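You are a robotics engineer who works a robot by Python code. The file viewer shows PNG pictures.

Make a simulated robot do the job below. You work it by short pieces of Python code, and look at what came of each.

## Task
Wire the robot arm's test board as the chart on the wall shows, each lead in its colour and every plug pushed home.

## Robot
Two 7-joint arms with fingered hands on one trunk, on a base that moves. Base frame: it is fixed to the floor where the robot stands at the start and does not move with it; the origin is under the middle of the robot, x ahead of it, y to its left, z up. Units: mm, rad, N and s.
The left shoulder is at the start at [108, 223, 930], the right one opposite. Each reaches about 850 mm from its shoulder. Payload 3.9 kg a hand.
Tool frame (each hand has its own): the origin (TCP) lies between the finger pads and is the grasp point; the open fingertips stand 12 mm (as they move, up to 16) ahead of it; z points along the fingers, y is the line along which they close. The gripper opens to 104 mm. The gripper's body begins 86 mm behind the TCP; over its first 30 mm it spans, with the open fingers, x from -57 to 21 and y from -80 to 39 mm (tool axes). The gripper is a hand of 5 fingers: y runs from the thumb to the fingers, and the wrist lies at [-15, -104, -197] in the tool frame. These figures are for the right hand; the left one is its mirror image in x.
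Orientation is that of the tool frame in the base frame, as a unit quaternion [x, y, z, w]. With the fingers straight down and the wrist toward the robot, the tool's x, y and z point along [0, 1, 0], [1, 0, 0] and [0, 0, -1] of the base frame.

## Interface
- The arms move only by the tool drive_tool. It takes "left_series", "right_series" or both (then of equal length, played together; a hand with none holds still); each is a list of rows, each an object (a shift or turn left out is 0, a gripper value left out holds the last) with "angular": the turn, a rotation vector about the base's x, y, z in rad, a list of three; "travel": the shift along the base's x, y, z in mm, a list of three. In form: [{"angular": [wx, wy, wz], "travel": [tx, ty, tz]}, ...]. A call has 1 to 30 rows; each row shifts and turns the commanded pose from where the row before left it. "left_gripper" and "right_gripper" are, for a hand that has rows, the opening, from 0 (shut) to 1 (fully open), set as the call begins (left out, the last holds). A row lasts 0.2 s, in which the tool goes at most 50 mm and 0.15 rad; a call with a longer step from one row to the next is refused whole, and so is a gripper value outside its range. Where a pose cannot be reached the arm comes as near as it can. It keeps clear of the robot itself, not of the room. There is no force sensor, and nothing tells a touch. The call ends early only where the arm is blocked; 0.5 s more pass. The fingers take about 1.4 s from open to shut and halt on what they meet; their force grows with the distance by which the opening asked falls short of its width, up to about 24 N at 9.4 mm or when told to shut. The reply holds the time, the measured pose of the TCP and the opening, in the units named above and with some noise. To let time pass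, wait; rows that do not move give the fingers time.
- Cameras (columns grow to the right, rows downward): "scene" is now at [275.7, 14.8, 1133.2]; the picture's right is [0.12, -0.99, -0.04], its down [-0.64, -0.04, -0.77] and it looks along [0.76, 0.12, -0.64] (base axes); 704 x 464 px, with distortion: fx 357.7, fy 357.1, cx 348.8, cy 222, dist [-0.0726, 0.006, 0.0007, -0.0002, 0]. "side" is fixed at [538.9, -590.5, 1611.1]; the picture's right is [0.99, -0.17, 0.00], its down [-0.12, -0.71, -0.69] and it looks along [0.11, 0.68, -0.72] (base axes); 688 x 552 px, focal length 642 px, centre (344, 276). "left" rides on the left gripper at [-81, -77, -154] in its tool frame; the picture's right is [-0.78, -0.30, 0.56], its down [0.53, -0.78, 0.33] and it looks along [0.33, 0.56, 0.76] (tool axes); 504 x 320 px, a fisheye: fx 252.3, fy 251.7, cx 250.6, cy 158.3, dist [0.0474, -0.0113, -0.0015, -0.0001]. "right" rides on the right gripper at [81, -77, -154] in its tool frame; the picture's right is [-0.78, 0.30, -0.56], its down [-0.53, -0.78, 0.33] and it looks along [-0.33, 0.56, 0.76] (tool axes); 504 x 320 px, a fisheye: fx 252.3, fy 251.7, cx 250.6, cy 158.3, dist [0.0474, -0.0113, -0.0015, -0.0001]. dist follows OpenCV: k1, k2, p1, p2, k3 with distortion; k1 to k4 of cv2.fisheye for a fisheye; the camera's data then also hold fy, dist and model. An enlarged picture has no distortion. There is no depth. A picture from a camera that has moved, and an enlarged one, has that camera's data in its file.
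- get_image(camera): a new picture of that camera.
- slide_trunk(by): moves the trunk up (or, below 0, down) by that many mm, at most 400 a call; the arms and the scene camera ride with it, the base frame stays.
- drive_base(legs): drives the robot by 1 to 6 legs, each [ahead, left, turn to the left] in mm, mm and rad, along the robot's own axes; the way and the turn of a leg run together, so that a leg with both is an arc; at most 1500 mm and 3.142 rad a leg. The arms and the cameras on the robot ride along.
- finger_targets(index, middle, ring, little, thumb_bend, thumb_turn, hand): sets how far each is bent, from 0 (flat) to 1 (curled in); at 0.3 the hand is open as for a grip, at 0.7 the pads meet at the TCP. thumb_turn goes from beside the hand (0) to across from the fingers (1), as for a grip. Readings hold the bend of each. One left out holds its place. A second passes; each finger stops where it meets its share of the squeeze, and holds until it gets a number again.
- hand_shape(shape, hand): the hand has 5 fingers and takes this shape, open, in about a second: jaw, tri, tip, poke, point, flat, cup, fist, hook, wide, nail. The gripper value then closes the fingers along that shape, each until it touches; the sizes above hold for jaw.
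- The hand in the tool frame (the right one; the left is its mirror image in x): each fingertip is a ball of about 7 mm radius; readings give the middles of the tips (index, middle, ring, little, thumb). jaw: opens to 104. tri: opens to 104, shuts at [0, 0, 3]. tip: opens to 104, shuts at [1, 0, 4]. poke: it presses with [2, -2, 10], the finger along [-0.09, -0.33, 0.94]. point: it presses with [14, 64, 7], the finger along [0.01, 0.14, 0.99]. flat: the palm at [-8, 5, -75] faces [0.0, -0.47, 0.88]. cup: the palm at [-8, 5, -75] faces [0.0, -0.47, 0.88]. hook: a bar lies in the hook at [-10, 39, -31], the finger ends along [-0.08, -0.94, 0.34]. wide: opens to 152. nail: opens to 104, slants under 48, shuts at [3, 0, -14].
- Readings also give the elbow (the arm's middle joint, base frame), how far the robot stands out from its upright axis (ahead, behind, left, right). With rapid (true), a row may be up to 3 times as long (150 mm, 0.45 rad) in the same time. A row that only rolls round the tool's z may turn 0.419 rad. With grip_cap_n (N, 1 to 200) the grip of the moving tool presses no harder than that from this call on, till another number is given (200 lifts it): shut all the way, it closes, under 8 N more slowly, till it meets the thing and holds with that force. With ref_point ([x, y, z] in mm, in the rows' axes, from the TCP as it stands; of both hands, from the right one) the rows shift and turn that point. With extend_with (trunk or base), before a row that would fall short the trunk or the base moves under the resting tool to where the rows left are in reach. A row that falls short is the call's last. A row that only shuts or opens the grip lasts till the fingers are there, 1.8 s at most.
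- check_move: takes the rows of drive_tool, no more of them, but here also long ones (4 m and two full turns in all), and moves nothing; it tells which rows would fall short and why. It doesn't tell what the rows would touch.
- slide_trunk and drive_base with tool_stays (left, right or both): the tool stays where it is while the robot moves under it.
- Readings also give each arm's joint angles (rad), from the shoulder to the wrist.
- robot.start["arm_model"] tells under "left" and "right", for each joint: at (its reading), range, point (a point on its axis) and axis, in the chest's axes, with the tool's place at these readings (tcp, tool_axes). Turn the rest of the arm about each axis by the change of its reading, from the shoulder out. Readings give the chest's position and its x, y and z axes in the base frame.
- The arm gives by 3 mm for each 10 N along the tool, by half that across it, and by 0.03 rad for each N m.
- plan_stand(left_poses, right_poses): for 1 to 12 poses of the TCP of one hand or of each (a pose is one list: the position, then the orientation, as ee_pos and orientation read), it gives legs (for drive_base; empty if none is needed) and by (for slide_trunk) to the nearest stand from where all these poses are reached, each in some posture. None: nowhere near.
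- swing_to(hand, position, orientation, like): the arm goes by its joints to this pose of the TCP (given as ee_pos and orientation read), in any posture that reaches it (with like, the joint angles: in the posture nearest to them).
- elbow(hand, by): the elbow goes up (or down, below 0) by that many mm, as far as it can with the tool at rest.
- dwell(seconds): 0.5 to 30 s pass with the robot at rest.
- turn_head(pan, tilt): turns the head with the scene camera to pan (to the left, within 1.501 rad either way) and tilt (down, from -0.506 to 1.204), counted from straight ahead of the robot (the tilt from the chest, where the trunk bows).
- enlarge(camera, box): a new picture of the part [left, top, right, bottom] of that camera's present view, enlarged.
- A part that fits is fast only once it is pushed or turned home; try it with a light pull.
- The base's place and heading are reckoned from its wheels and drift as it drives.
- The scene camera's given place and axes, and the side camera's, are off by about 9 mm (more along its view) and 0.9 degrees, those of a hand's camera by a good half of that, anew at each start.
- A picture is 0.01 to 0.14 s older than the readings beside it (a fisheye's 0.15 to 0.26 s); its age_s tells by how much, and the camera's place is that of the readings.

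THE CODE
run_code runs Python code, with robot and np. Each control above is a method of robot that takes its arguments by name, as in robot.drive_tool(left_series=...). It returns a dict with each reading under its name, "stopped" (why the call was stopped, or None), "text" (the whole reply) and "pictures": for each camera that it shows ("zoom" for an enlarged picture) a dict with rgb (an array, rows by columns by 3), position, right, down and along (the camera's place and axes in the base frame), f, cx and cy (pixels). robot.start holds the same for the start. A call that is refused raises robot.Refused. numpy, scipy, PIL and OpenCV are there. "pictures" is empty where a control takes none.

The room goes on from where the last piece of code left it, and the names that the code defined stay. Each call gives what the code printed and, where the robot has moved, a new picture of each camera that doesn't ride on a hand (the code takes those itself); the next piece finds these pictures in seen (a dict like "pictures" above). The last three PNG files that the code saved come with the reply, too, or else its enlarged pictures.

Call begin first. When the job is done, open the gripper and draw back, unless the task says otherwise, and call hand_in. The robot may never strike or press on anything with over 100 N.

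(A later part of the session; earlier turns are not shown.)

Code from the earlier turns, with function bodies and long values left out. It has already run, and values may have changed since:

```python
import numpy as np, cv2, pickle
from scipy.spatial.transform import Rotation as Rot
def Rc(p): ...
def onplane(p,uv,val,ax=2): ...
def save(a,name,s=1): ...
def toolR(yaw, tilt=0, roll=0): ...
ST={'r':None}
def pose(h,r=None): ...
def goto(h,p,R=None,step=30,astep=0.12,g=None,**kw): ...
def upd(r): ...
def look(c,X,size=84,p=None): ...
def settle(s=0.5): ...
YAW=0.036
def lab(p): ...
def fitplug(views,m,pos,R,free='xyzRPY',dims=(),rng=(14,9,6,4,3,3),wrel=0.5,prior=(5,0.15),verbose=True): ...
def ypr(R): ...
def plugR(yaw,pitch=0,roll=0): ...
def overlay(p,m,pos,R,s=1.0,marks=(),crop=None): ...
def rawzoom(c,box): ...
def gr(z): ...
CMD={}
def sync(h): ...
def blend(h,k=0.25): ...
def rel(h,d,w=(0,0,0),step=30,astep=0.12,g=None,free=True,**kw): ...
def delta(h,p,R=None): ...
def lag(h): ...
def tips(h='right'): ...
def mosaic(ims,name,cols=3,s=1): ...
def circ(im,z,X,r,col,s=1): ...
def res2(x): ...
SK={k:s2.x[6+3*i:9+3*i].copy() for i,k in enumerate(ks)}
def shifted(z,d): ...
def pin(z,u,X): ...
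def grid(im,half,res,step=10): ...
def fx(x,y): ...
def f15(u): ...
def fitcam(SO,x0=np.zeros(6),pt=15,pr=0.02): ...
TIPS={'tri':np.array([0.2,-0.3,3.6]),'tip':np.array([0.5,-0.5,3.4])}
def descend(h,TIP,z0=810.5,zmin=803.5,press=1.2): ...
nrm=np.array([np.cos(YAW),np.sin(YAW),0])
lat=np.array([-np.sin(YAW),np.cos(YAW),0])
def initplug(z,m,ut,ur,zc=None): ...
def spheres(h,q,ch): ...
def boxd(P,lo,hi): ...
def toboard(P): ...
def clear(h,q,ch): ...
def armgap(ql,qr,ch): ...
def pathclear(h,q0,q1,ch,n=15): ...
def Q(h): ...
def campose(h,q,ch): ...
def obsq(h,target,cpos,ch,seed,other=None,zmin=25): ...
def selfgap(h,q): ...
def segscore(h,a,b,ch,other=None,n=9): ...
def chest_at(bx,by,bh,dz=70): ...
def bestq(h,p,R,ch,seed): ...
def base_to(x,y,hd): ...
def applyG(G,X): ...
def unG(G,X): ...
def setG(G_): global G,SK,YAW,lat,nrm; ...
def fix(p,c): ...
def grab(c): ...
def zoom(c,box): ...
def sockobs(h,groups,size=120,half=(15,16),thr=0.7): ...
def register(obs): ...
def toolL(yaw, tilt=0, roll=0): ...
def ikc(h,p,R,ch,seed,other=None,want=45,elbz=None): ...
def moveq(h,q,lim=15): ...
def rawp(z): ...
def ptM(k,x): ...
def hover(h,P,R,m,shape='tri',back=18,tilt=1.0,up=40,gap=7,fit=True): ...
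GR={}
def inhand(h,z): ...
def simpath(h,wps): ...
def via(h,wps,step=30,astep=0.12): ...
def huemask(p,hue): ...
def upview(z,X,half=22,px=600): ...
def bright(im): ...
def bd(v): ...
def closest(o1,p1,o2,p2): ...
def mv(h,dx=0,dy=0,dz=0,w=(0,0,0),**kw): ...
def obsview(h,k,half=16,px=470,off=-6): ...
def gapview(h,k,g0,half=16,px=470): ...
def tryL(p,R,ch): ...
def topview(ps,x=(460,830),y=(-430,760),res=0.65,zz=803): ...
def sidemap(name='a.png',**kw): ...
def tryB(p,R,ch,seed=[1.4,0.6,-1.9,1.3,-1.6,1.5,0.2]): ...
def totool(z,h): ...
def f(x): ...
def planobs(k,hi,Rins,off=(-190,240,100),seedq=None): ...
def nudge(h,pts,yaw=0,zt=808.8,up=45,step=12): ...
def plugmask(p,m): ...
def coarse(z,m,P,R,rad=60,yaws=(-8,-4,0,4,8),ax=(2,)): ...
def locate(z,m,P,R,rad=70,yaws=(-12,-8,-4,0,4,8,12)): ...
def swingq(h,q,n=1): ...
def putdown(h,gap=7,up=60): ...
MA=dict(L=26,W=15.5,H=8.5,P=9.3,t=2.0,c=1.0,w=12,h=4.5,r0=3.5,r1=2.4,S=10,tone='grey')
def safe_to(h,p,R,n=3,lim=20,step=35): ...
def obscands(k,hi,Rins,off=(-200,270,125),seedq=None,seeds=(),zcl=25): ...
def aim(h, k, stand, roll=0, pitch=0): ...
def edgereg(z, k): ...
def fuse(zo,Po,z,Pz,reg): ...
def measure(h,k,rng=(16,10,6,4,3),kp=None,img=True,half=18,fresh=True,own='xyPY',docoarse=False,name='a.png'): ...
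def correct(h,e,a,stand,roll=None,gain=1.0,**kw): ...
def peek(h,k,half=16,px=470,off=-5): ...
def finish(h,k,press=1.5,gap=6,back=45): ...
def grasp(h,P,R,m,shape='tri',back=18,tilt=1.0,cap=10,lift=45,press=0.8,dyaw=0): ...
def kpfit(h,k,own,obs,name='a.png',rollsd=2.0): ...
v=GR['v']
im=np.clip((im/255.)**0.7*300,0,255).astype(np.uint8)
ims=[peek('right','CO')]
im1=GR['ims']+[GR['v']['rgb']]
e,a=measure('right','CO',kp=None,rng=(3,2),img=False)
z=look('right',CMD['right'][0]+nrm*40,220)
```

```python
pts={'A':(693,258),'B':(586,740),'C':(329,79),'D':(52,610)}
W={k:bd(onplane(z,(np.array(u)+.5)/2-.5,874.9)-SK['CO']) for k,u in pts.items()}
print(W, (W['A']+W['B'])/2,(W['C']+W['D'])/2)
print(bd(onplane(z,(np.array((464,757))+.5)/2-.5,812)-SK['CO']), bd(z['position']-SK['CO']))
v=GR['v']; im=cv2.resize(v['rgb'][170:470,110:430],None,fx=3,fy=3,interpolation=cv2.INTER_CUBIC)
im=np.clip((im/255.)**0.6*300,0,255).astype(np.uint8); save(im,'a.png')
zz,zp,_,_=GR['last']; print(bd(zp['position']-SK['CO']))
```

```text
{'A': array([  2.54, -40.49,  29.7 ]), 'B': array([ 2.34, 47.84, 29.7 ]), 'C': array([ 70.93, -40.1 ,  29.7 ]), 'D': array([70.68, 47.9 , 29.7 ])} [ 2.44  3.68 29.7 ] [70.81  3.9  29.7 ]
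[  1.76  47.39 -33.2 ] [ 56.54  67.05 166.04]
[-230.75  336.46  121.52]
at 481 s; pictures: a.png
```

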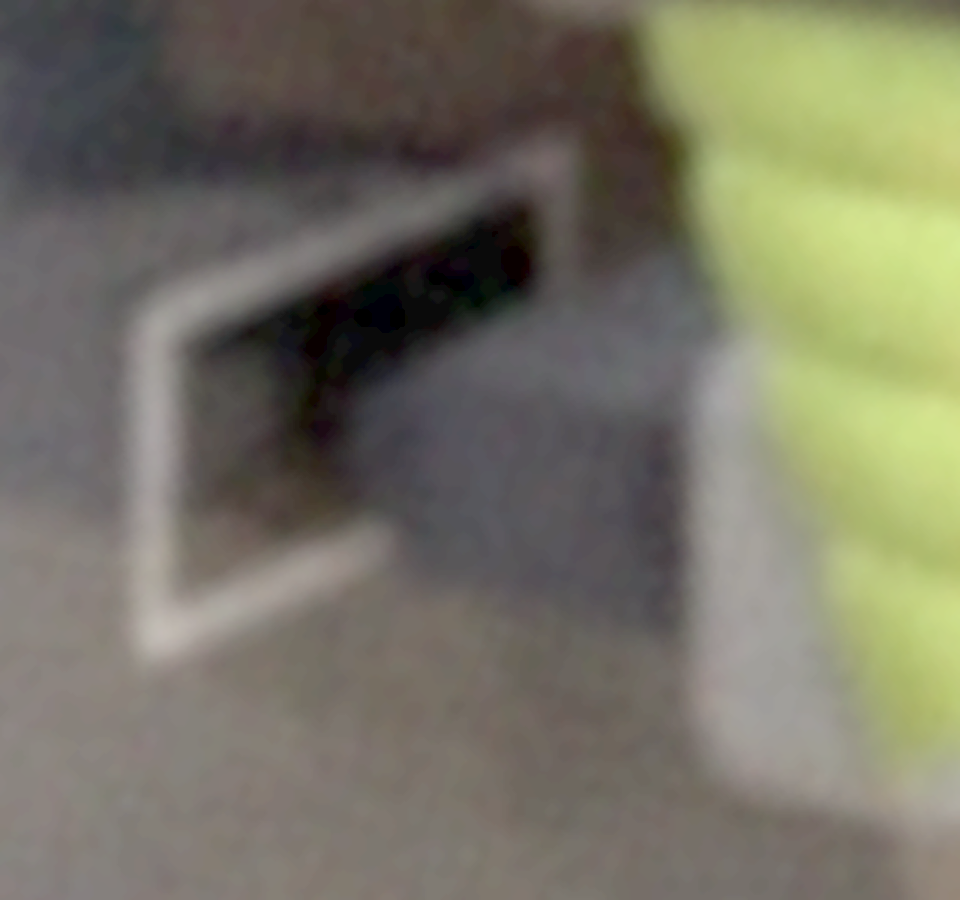

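```python
def setroll(h,roll=0,pitch=None):
    z=GR['last'][0]; y,p_,r_=ypr(GR[h]['Rw']); R=plugR(np.radians(y),np.radians(p_ if pitch is None else pitch),np.radians(roll)); GR[h].update(Rw=R,R=Rc(z).T@R)
setroll('right',0,0)
e,a=measure('right','CO',kp=((243,361),(7.3,6,-2.25),True),fresh=False,name='b.png',own='xyY')
mv('right',0,1.8,0.3); ims=[peek('right','CO')]
mv('right',2.5); ims.append(peek('right','CO'))
mv('right',2.5); ims.append(peek('right','CO'))
mosaic(ims,'a.png')
```

```text
sock 0.46 tip [-2.54 -1.17  0.71] ypr [-1.2 -0.  -0. ] own shift [-0.  -0.5  0.2] edge (-1.7, 42, 42) w 11.0 lag [-1.  -1.5  1.3] depth 187.9
  lag [-0.1  0.2 -0.1] w 11.0
  lag [ 0.8 -0.4  0.1] w 12.7
  lag [-1.   0.   1.8] w 10.1
at 485 s; pictures: scene, side, b.png, a.png
```

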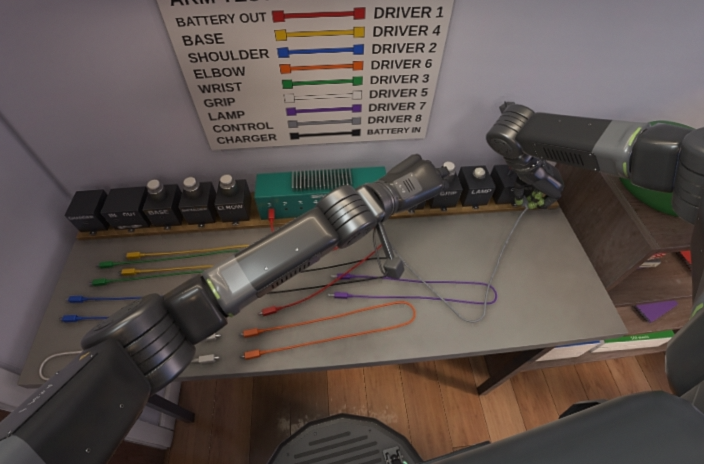

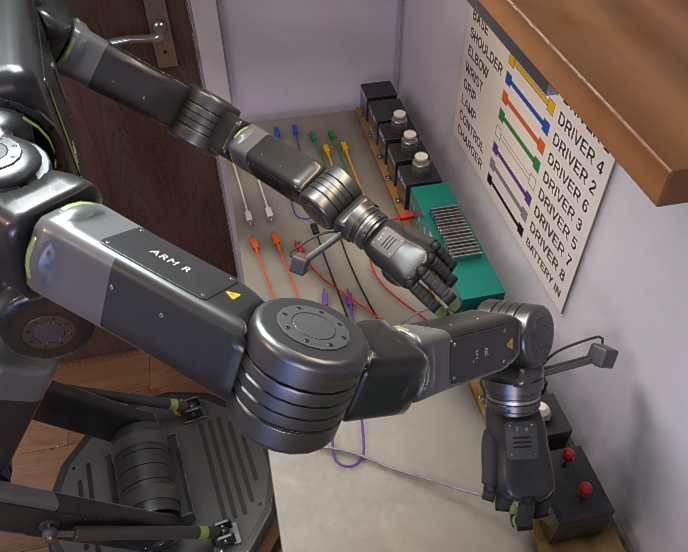

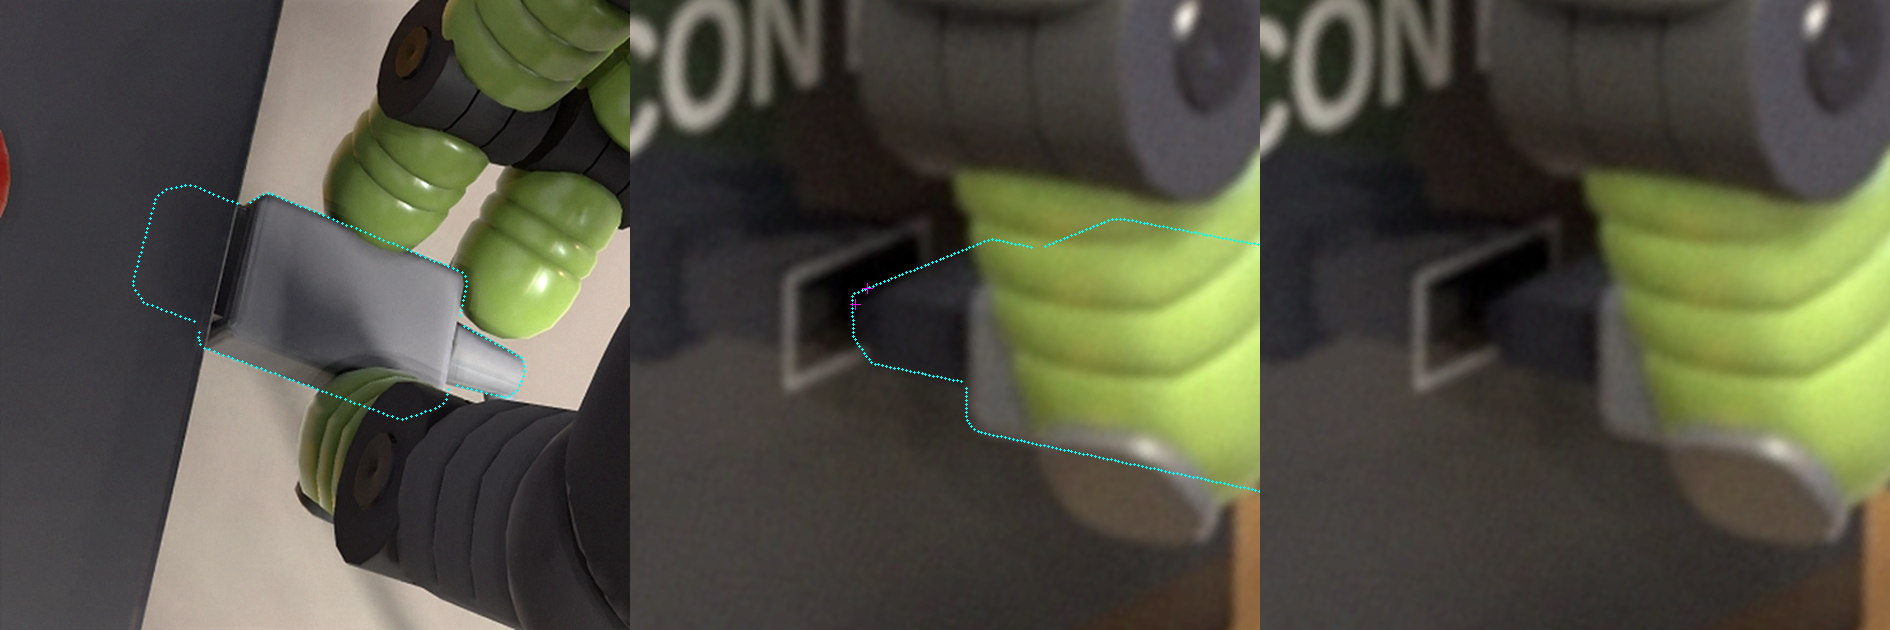

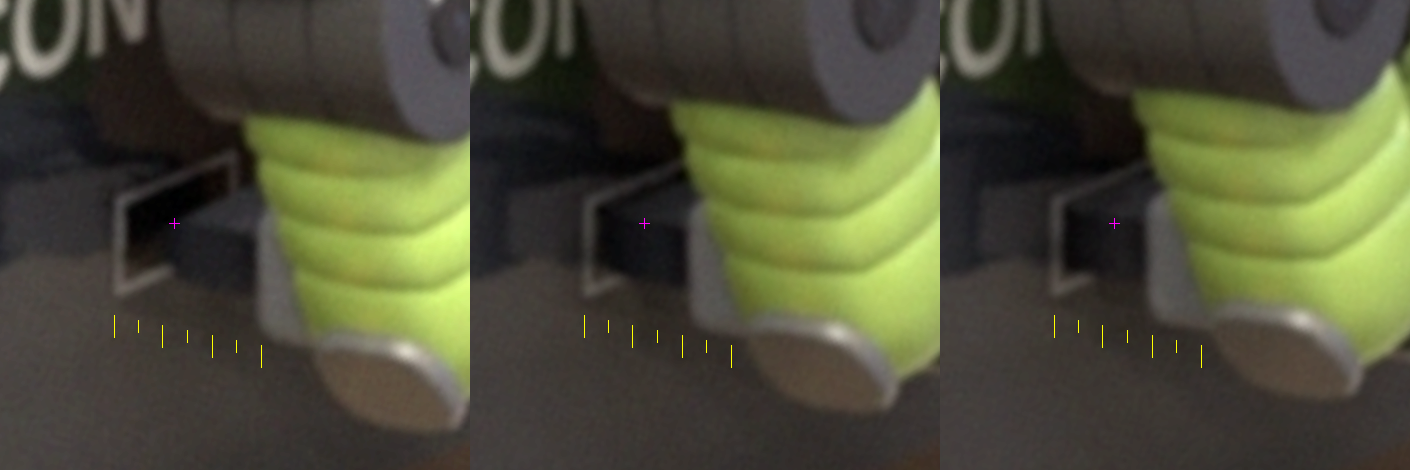

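```python
mv('right',1.5,0,-0.5); ims=[peek('right','CO')]
mv('right',1.5); ims.append(peek('right','CO'))
z=look('right',CMD['right'][0]+nrm*10+[0,0,-6],84); ims.append(bright(z['rgb']))
mosaic(ims,'a.png')
```

```text
lag [-1.  -0.5  1.1] w 10.2
  lag [-1.9  0.1 -0.7] w 11.8
at 488 s; pictures: scene, side, a.png
```

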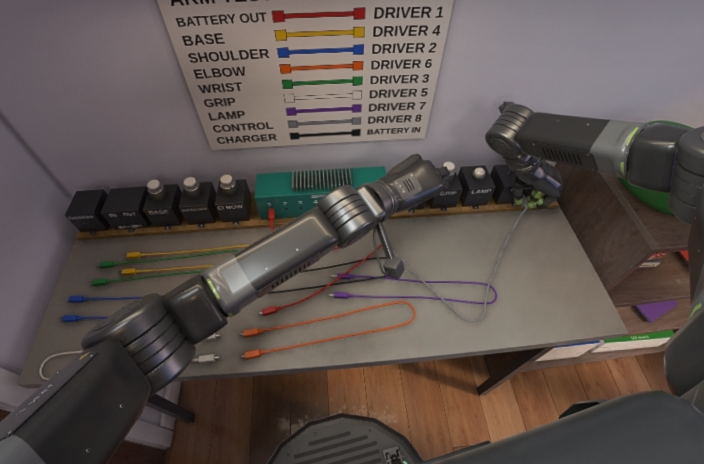

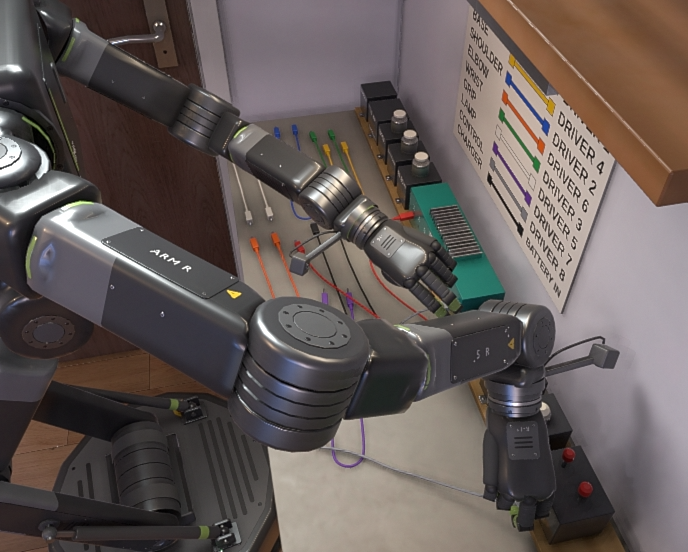

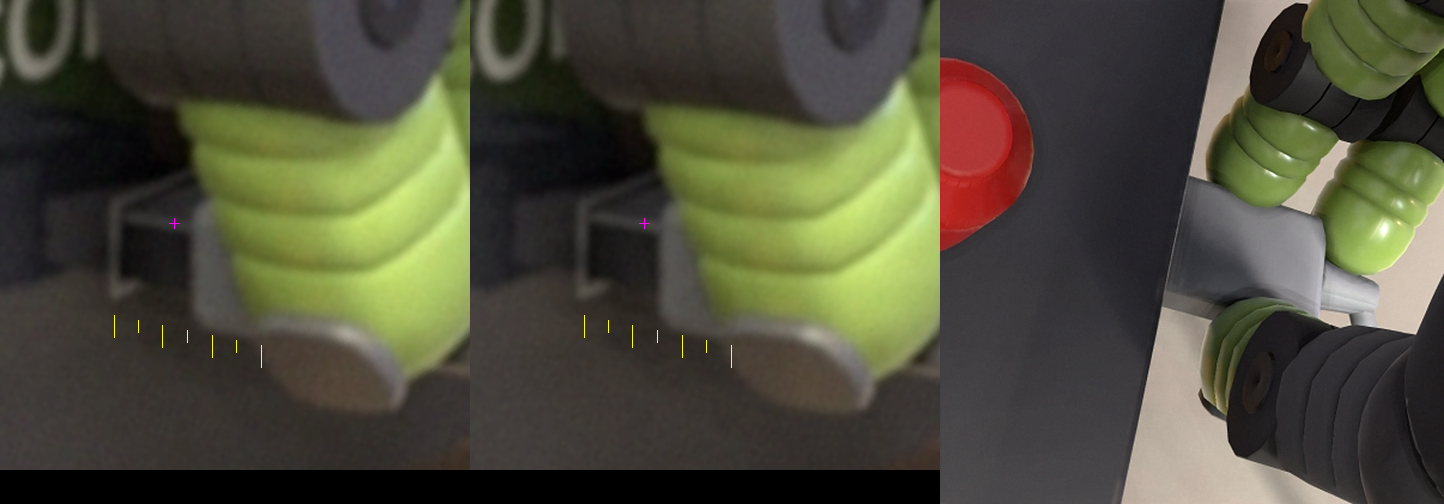

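```python
mv('right',2,g=0.0,grip_cap_n=16); ims=[peek('right','CO')]
mv('right',2.5); ims.append(peek('right','CO'))
z=look('right',CMD['right'][0]+nrm*10+[0,0,-6],84); ims.append(bright(z['rgb']))
mosaic(ims,'a.png')
```

```text
lag [-0.8 -1.4  1.7] w 9.6
  lag [-3.7 -1.6  1.4] w 9.1
at 490 s; pictures: scene, side, a.png
```

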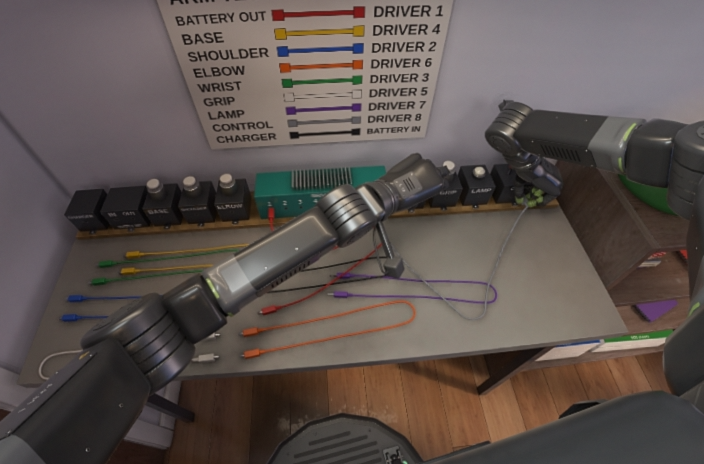

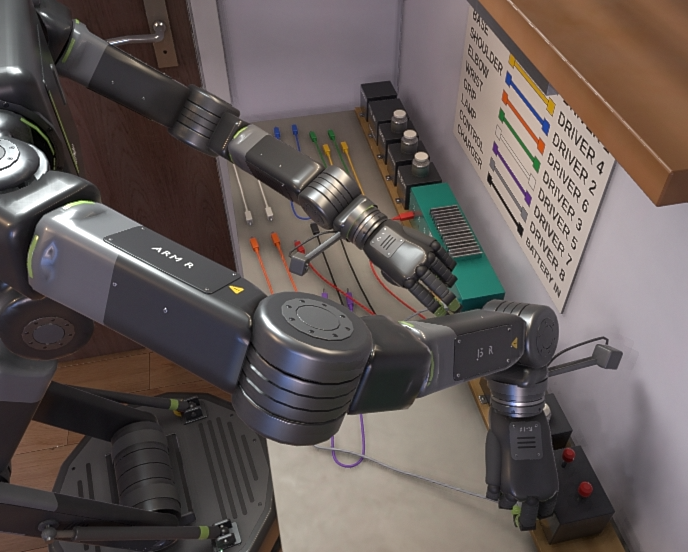

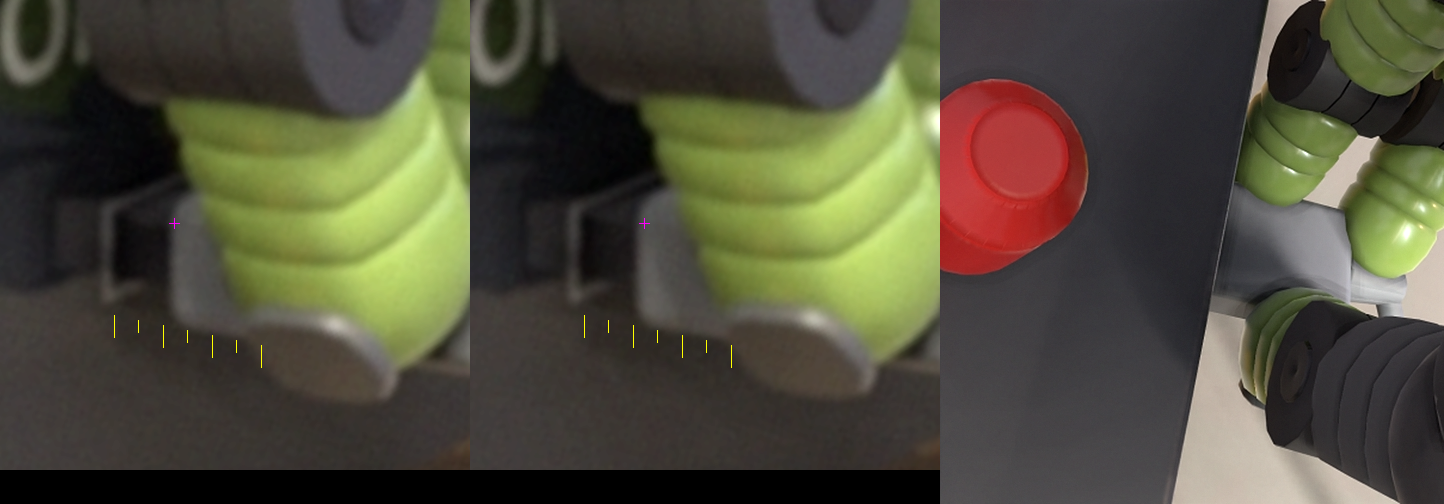

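```python
mv('right',-1,1.5,-1.5); ims=[peek('right','CO')]
mv('right',3); ims.append(peek('right','CO'))
z=look('right',CMD['right'][0]+nrm*10+[0,0,-6],84); ims.append(bright(z['rgb']))
mosaic(ims,'a.png')
```

```text
lag [-4.7 -4.   0.2] w 9.1
  lag [-6.9 -2.   1. ] w 9.1
at 492 s; pictures: scene, side, a.png
```

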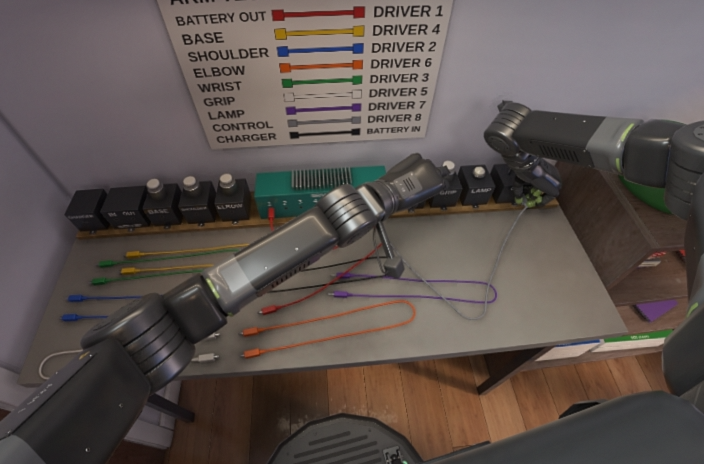

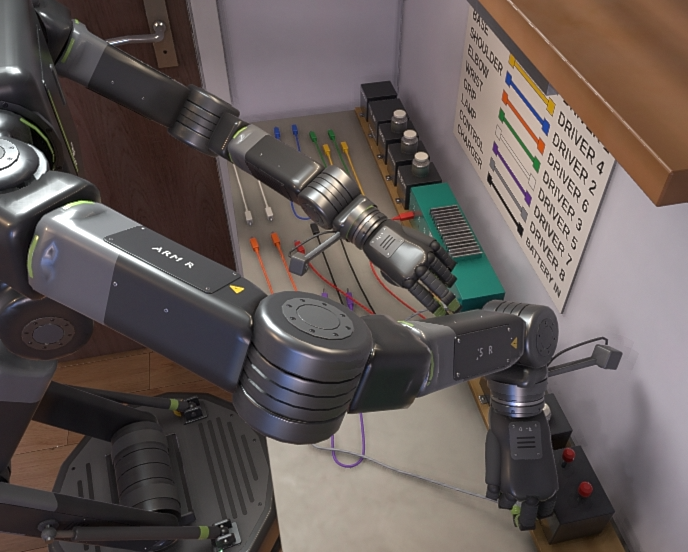

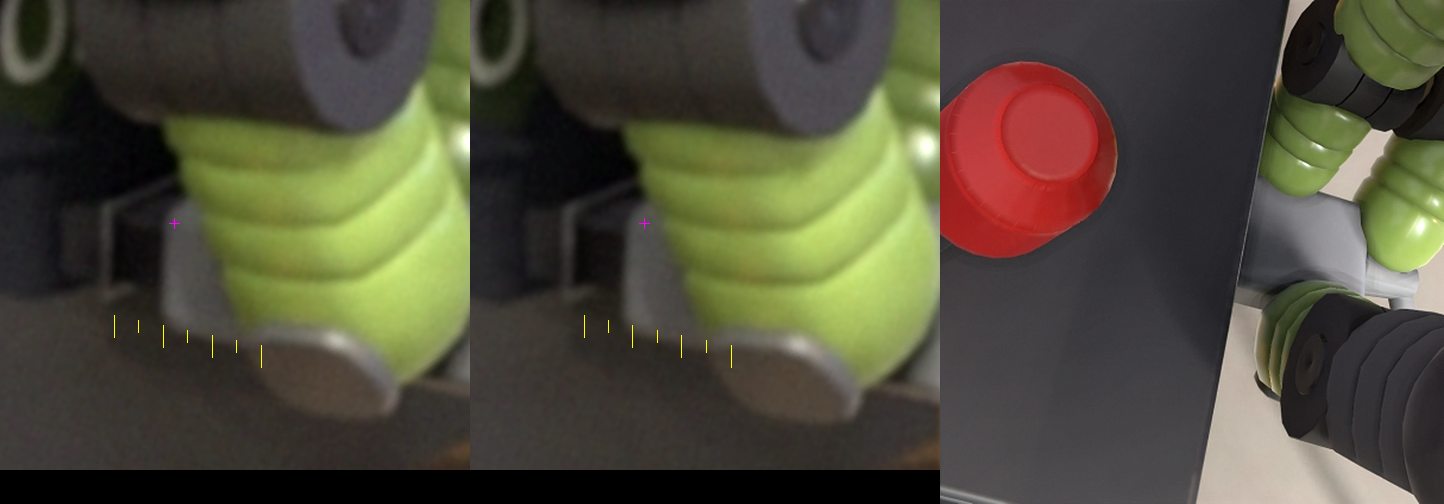

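```python
er=edgereg(z,'CO'); print(er); z2=shifted(z,nrm*er[0])
for nm,u,zz_ in [('rear',(1362-940,230),849.5),('idx tip',(1308-940,165),849),('knuckle front',(1284-940,55),870),('knuckle front',(1284-940,55),865),('thumb front',(1257-940,345),852),('thumb kn',(1281-940,400),875)]:
    print(nm,bd(onplane(z2,u,zz_)-SK['CO']))
p,R=pose('right'); print([bd(p+R@np.array(t)-SK['CO']) for t in ST['r']['right_fingertips']]); print(bd(z['position']-SK['CO']))
zs_=look('side',SK['CO']+[0,0,20],115); im=bright(upview(zs_,SK['CO']-nrm*8+[0,0,20],45,800)['rgb'])
zo=look('left',SK['CO']+[0,0,20],84); mosaic([im,bright(upview(zo,SK['CO']-nrm*8+[0,0,20],45,800)['rgb'])],'a.png')
```

```text
(-1.119047619047619, 42, 42)
rear [-28.85  -4.15   4.3 ]
idx tip [-19.29 -10.6    3.8 ]
knuckle front [ -2.57 -12.76  24.8 ]
knuckle front [ -4.99 -15.7   19.8 ]
thumb front [-14.75  16.5    6.8 ]
thumb kn [-6.96 28.97 29.8 ]
[array([-15.62, -10.81,   3.43]), array([-33.43,  -7.81,   1.74]), array([-48.88,  11.03,  70.76]), array([-60.85,  14.69,  74.96]), array([-23.75,  12.98,   4.4 ])]
[ 65.72  68.33 163.1 ]
at 492 s; pictures: a.png
```

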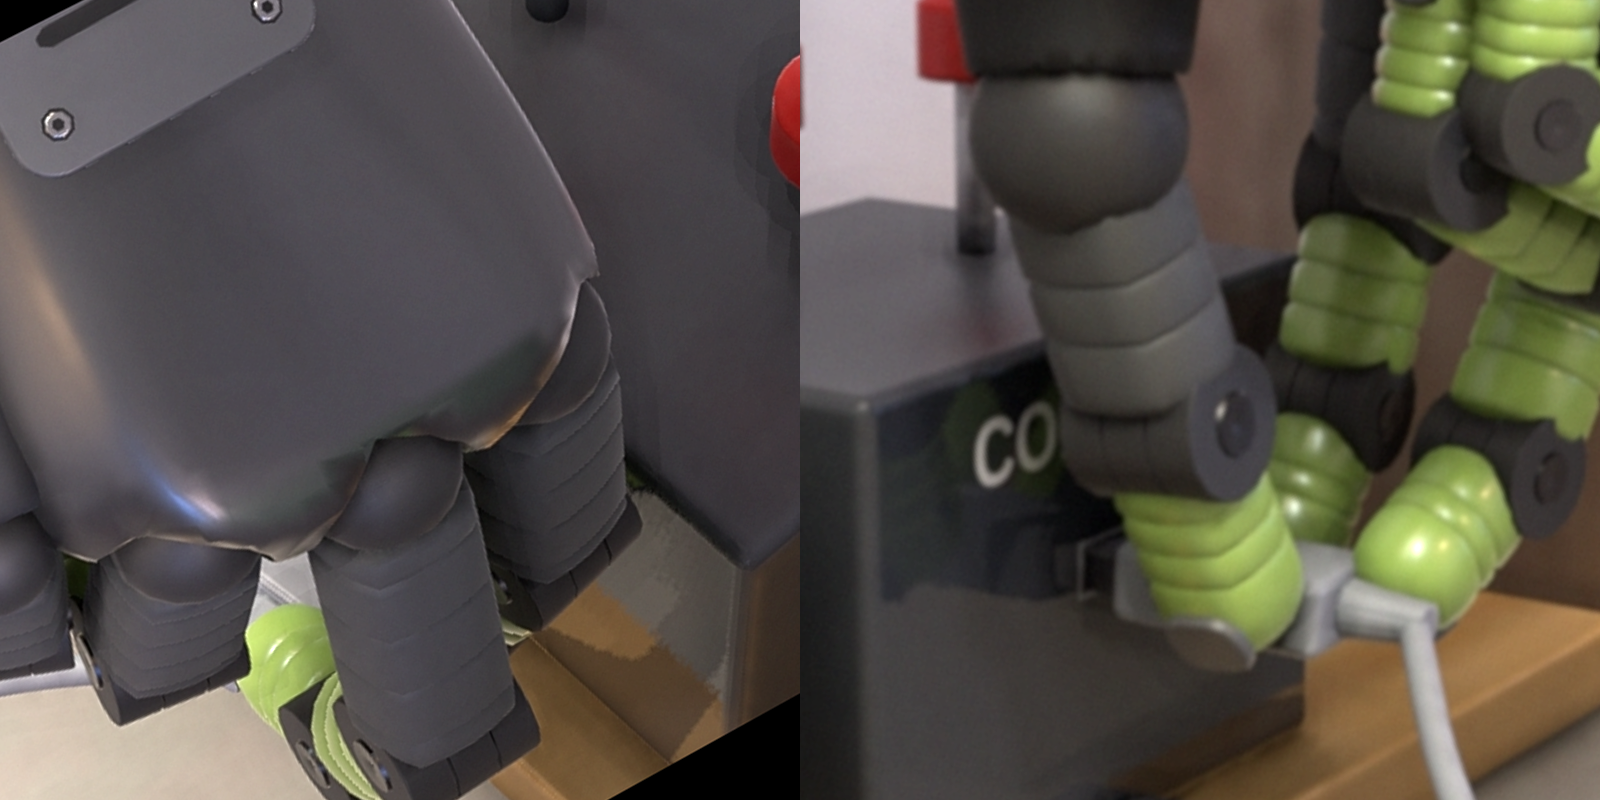

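```python
mv('right',-5.5,-0.5,0); ims=[peek('right','CO')]
rel('right',[0,0,0],g=0.0,grip_cap_n=3); settle()
def pivot(h,w,P):
    arm=CMD[h][0]-P; return rel(h,Rot.from_rotvec(w).apply(arm)-arm,w,astep=0.04,free=False)
Pg=CMD['right'][0]+CMD['right'][1]@np.array([3,0,5.])
pivot('right',-0.12*lat,Pg); ims.append(peek('right','CO'))
z=look('right',CMD['right'][0]+nrm*10+[0,0,-6],84); ims.append(bright(z['rgb']))
zo=look('left',SK['CO']+[0,0,20],84); ims.append(bright(upview(zo,SK['CO']-nrm*8+[0,0,20],45,470)['rgb']))
mosaic(ims,'a.png',cols=4)
```

```text
lag [-0.8 -1.3  1.5] w 9.0
  lag [-1.8  0.3  1.3] w 6.8
at 496 s; pictures: scene, side, a.png
```

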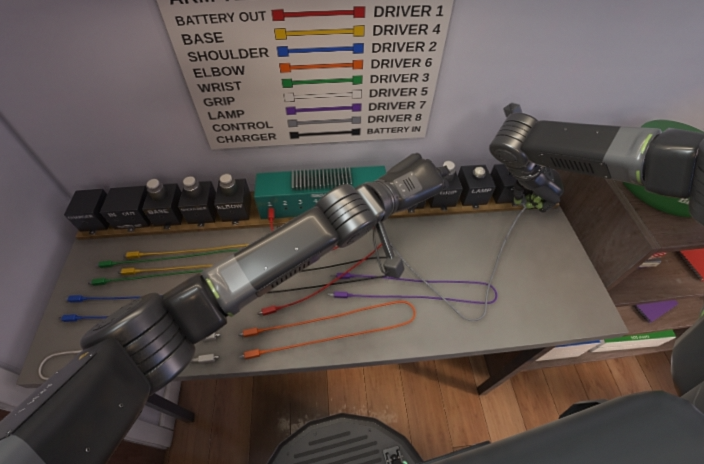

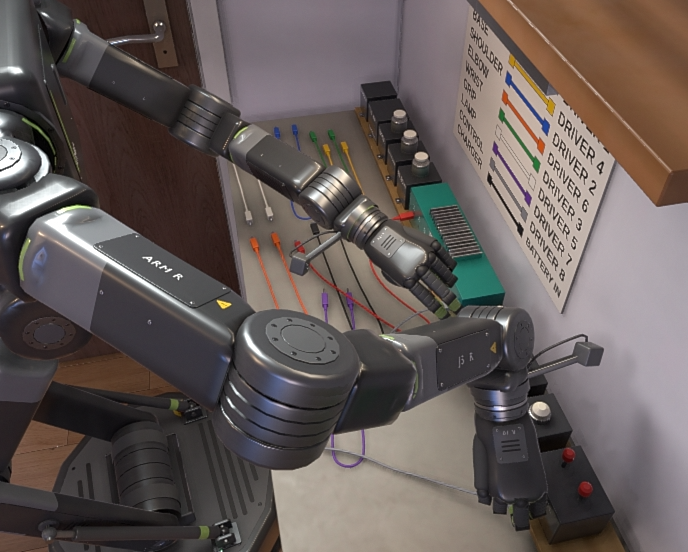

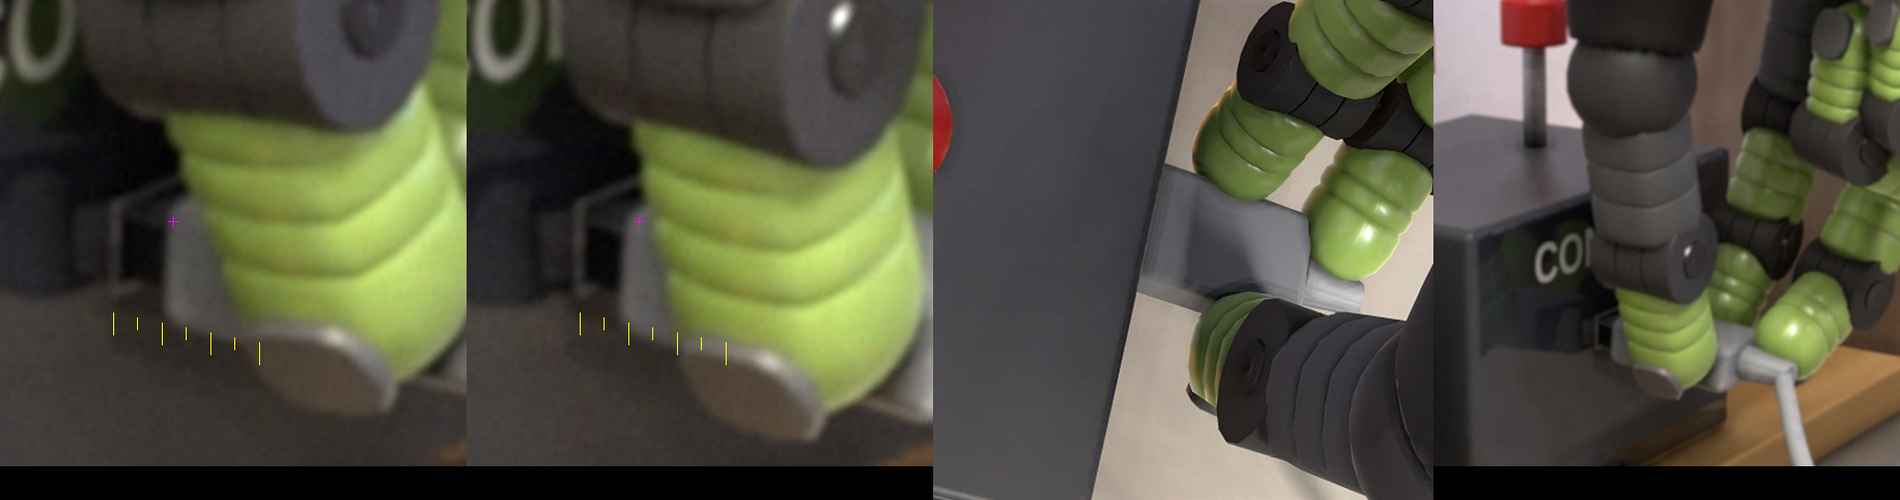

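```python
mv('right',2,g=0.0,grip_cap_n=16); ims=[peek('right','CO')]
mv('right',3); ims.append(peek('right','CO'))
z=look('right',CMD['right'][0]+nrm*10+[0,0,-6],84); ims.append(bright(z['rgb']))
zo=look('left',SK['CO']+[0,0,20],84); ims.append(bright(upview(zo,SK['CO']-nrm*8+[0,0,20],45,470)['rgb']))
mosaic(ims,'a.png',cols=4)
```

```text
lag [-3.4 -0.5  1.1] w 5.3
  lag [-5.7 -0.8  1.3] w 5.3
at 498 s; pictures: scene, side, a.png
```

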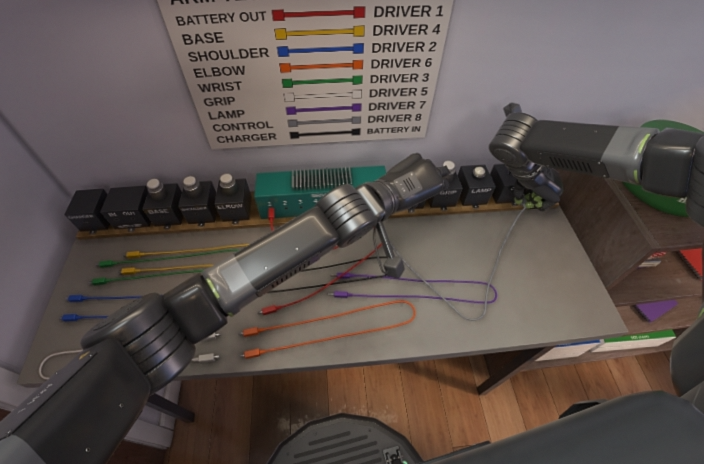

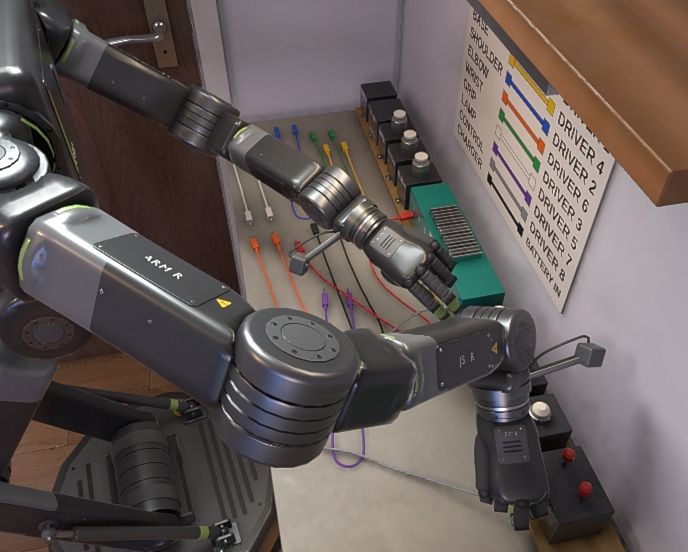

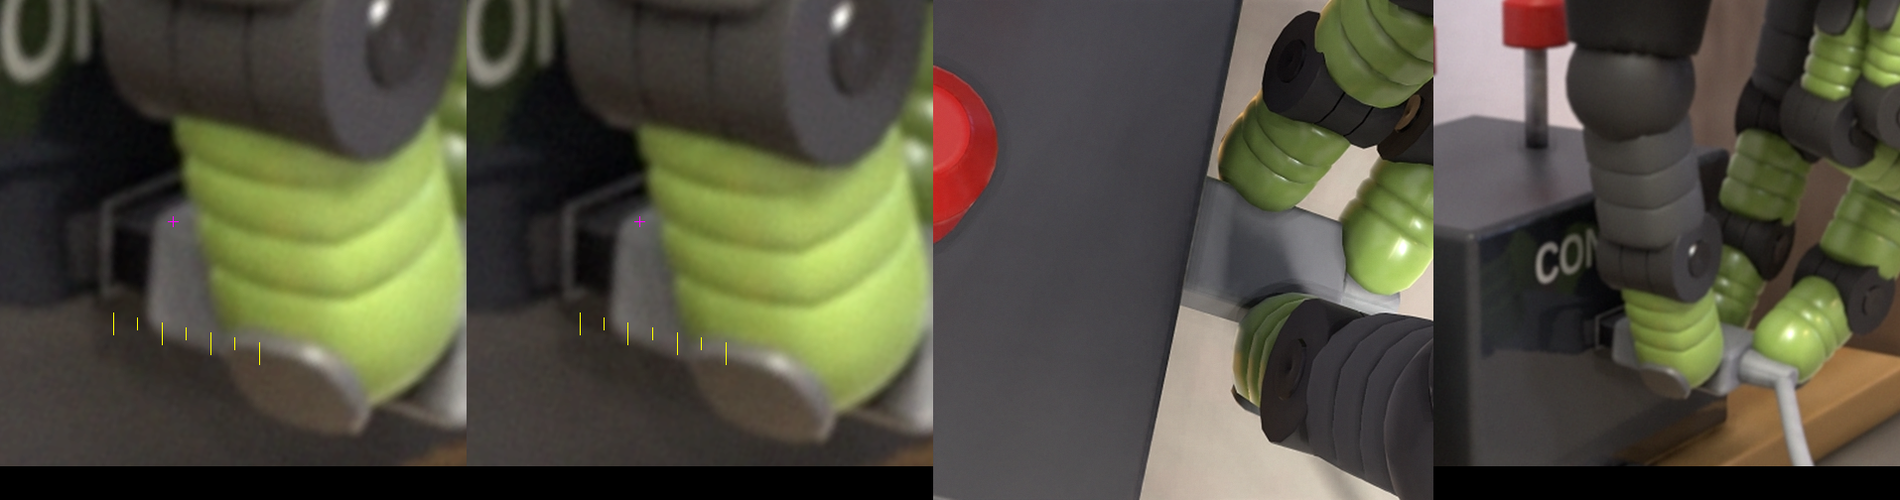

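```python
mv('right',-3,0,2.0); ims=[peek('right','CO')]
mv('right',3.5); ims.append(peek('right','CO'))
z=look('right',CMD['right'][0]+nrm*10+[0,0,-6],84); ims.append(bright(z['rgb']))
zo=look('left',SK['CO']+[0,0,20],84); ims.append(bright(upview(zo,SK['CO']-nrm*12+[0,0,5],28,470)['rgb']))
mosaic(ims,'a.png',cols=4)
```

```text
lag [-3.9 -0.9 -0.2] w 5.2
  lag [-5.3 -0.3  0. ] w 5.2
at 500 s; pictures: scene, side, a.png
```

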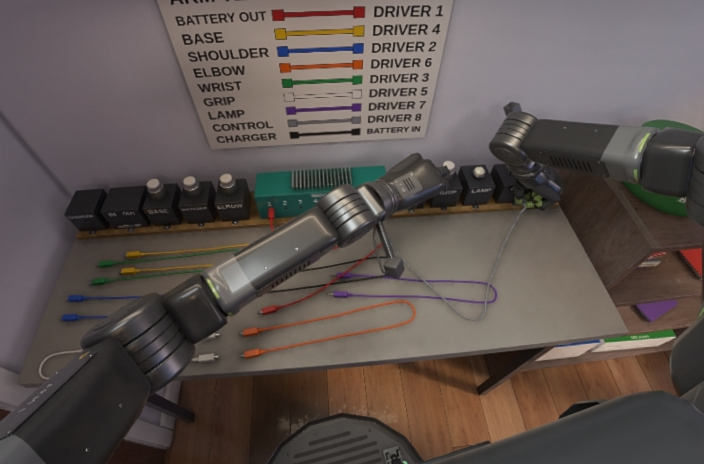

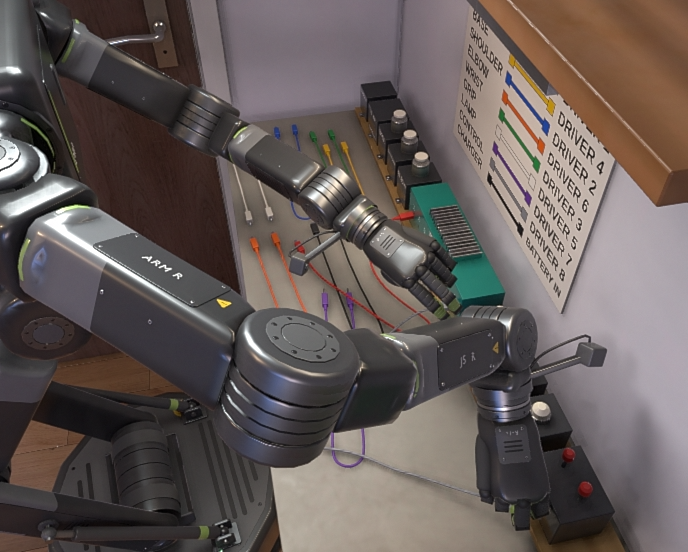

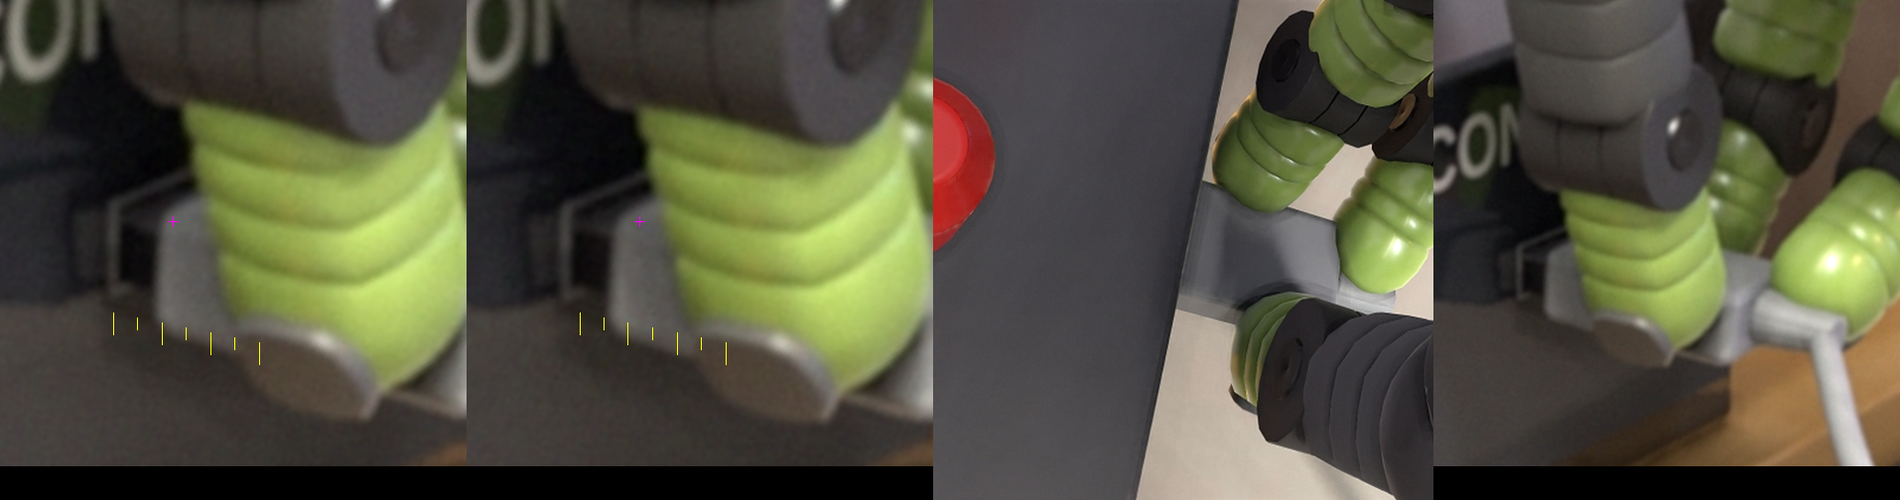

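```python
mv('right',-4.5,0,0); ims=[peek('right','CO')]
rel('right',[0,0,0],g=22/104,grip_cap_n=6); settle(); ims.append(peek('right','CO'))
z=look('right',CMD['right'][0]+nrm*10+[0,0,-6],84); ims.append(bright(z['rgb']))
zo=look('left',SK['CO']+[0,0,20],84); ims.append(bright(upview(zo,SK['CO']-nrm*12+[0,0,5],28,470)['rgb']))
mosaic(ims,'a.png',cols=4); print(TIPS); p,R=pose('right'); print([bd(p+R@np.array(t)-SK['CO']) for t in ST['r']['right_fingertips']]); print(bd(R[:,0]),bd(R[:,1]))
```

```text
lag [-0.7 -0.1 -0.1] w 5.2
  lag [-0.7 -0.2  1. ] w 20.3
{'tri': array([ 0.1, -0.5,  3.6]), 'tip': array([ 0.5, -0.5,  3.4])}
[array([-16.03, -16.9 ,   5.48]), array([-33.29, -12.88,   2.82]), array([-52.85,  13.72,  59.9 ]), array([-65.21,  16.56,  64.5 ]), array([-17.9 ,  21.72,   5.47])]
[ 0.97 -0.18  0.16] [-0.17 -0.98 -0.03]
at 504 s; pictures: scene, side, a.png
```

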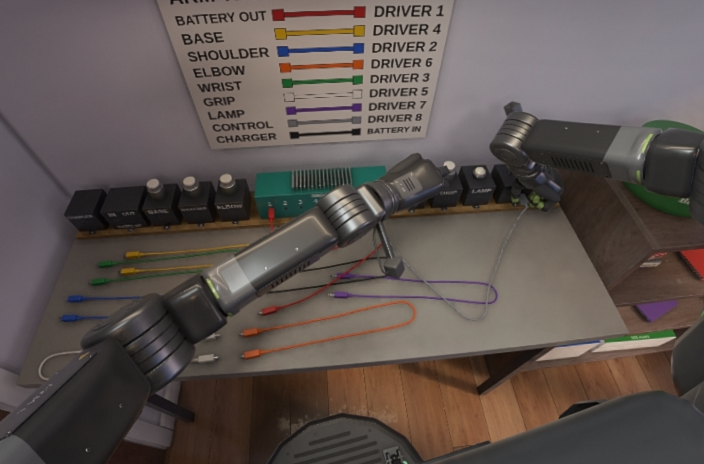

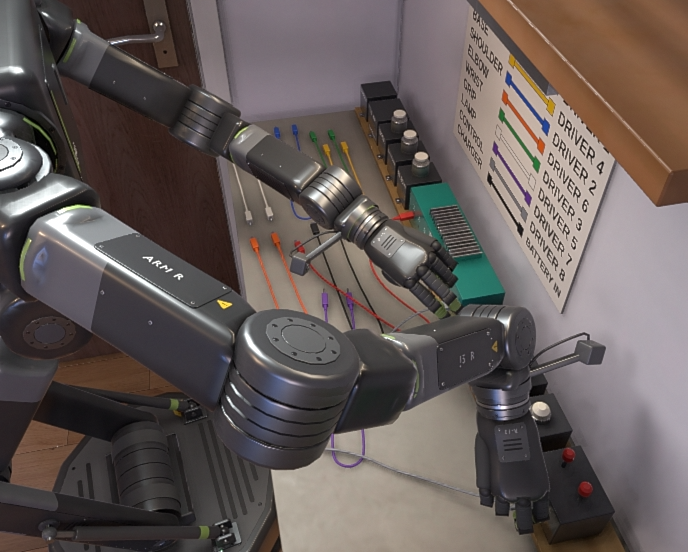

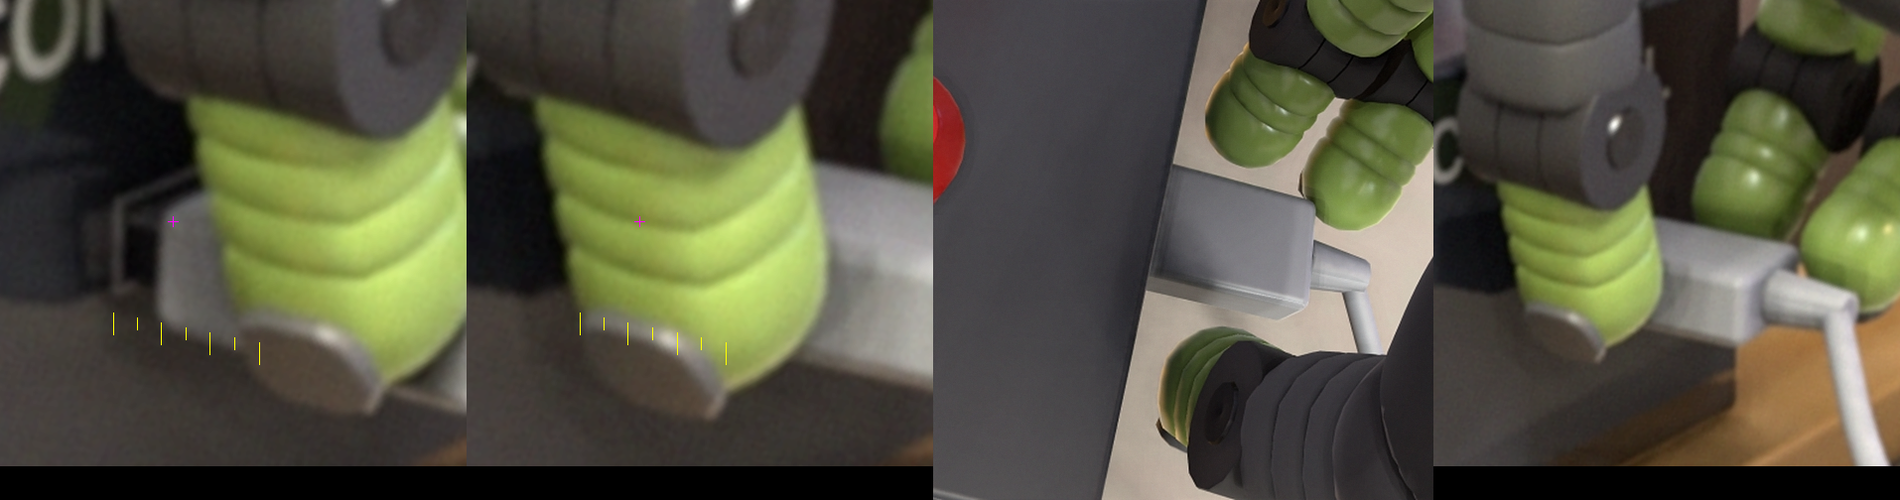

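```python
h='right'
mv(h,-4,0,20); mv(h,-15,0,25)
upd(robot.hand_shape(shape='tip',hand=h)); rel(h,[0,0,0],g=23/104); settle()
print(ST['r']['right_fingertips'])
Rg=toolR(YAW,np.radians(4)); gp=SK['CO']-nrm*22+lat*2.0+[0,0,25]
goto(h,gp-Rg@TIPS['tip'],Rg,step=12); settle()
z=look('right',SK['CO']-nrm*15,110); er=edgereg(z,'CO'); z2=shifted(z,nrm*er[0])
P,R,_=fitplug([z2],MA,SK['CO']-nrm*4+lat*2,plugR(YAW),free='xyY',rng=(14,9,6,4,3)); print(er,bd(P-SK['CO']))
ims=[overlay(dict(z2,rgb=bright(z['rgb'])),MA,P,R),peek(h,'CO',half=25,off=-10)]
mosaic(ims,'a.png'); p,R_=pose('right'); print([bd(p+R_@np.array(t)-SK['CO']) for t in ST['r']['right_fingertips']])
```

```text
[[1.2, 17.6, 4.2], [-9.4, -4.3, -47.0], [-25.5, -7.6, -54.1], [-37.5, -8.6, -61.8], [0.2, -18.4, 3.5]]
fit n 63 inl 0.97 pos [ 808.11 -287.54  845.2 ] ypr [ 4.57 -0.    0.  ] {}
(-1.083333333333334, 42, 42) [-3.7   1.48  0.  ]
  lag [-0.5  0.8  0.4] w 22.3
[array([-21.83, -15.1 ,  24.77]), array([-35.98,   6.69,  75.16]), array([-52.54,   9.91,  81.15]), array([-65.04,  10.85,  88.02]), array([-23.03,  20.9 ,  25.44])]
at 511 s; pictures: scene, side, a.png
```

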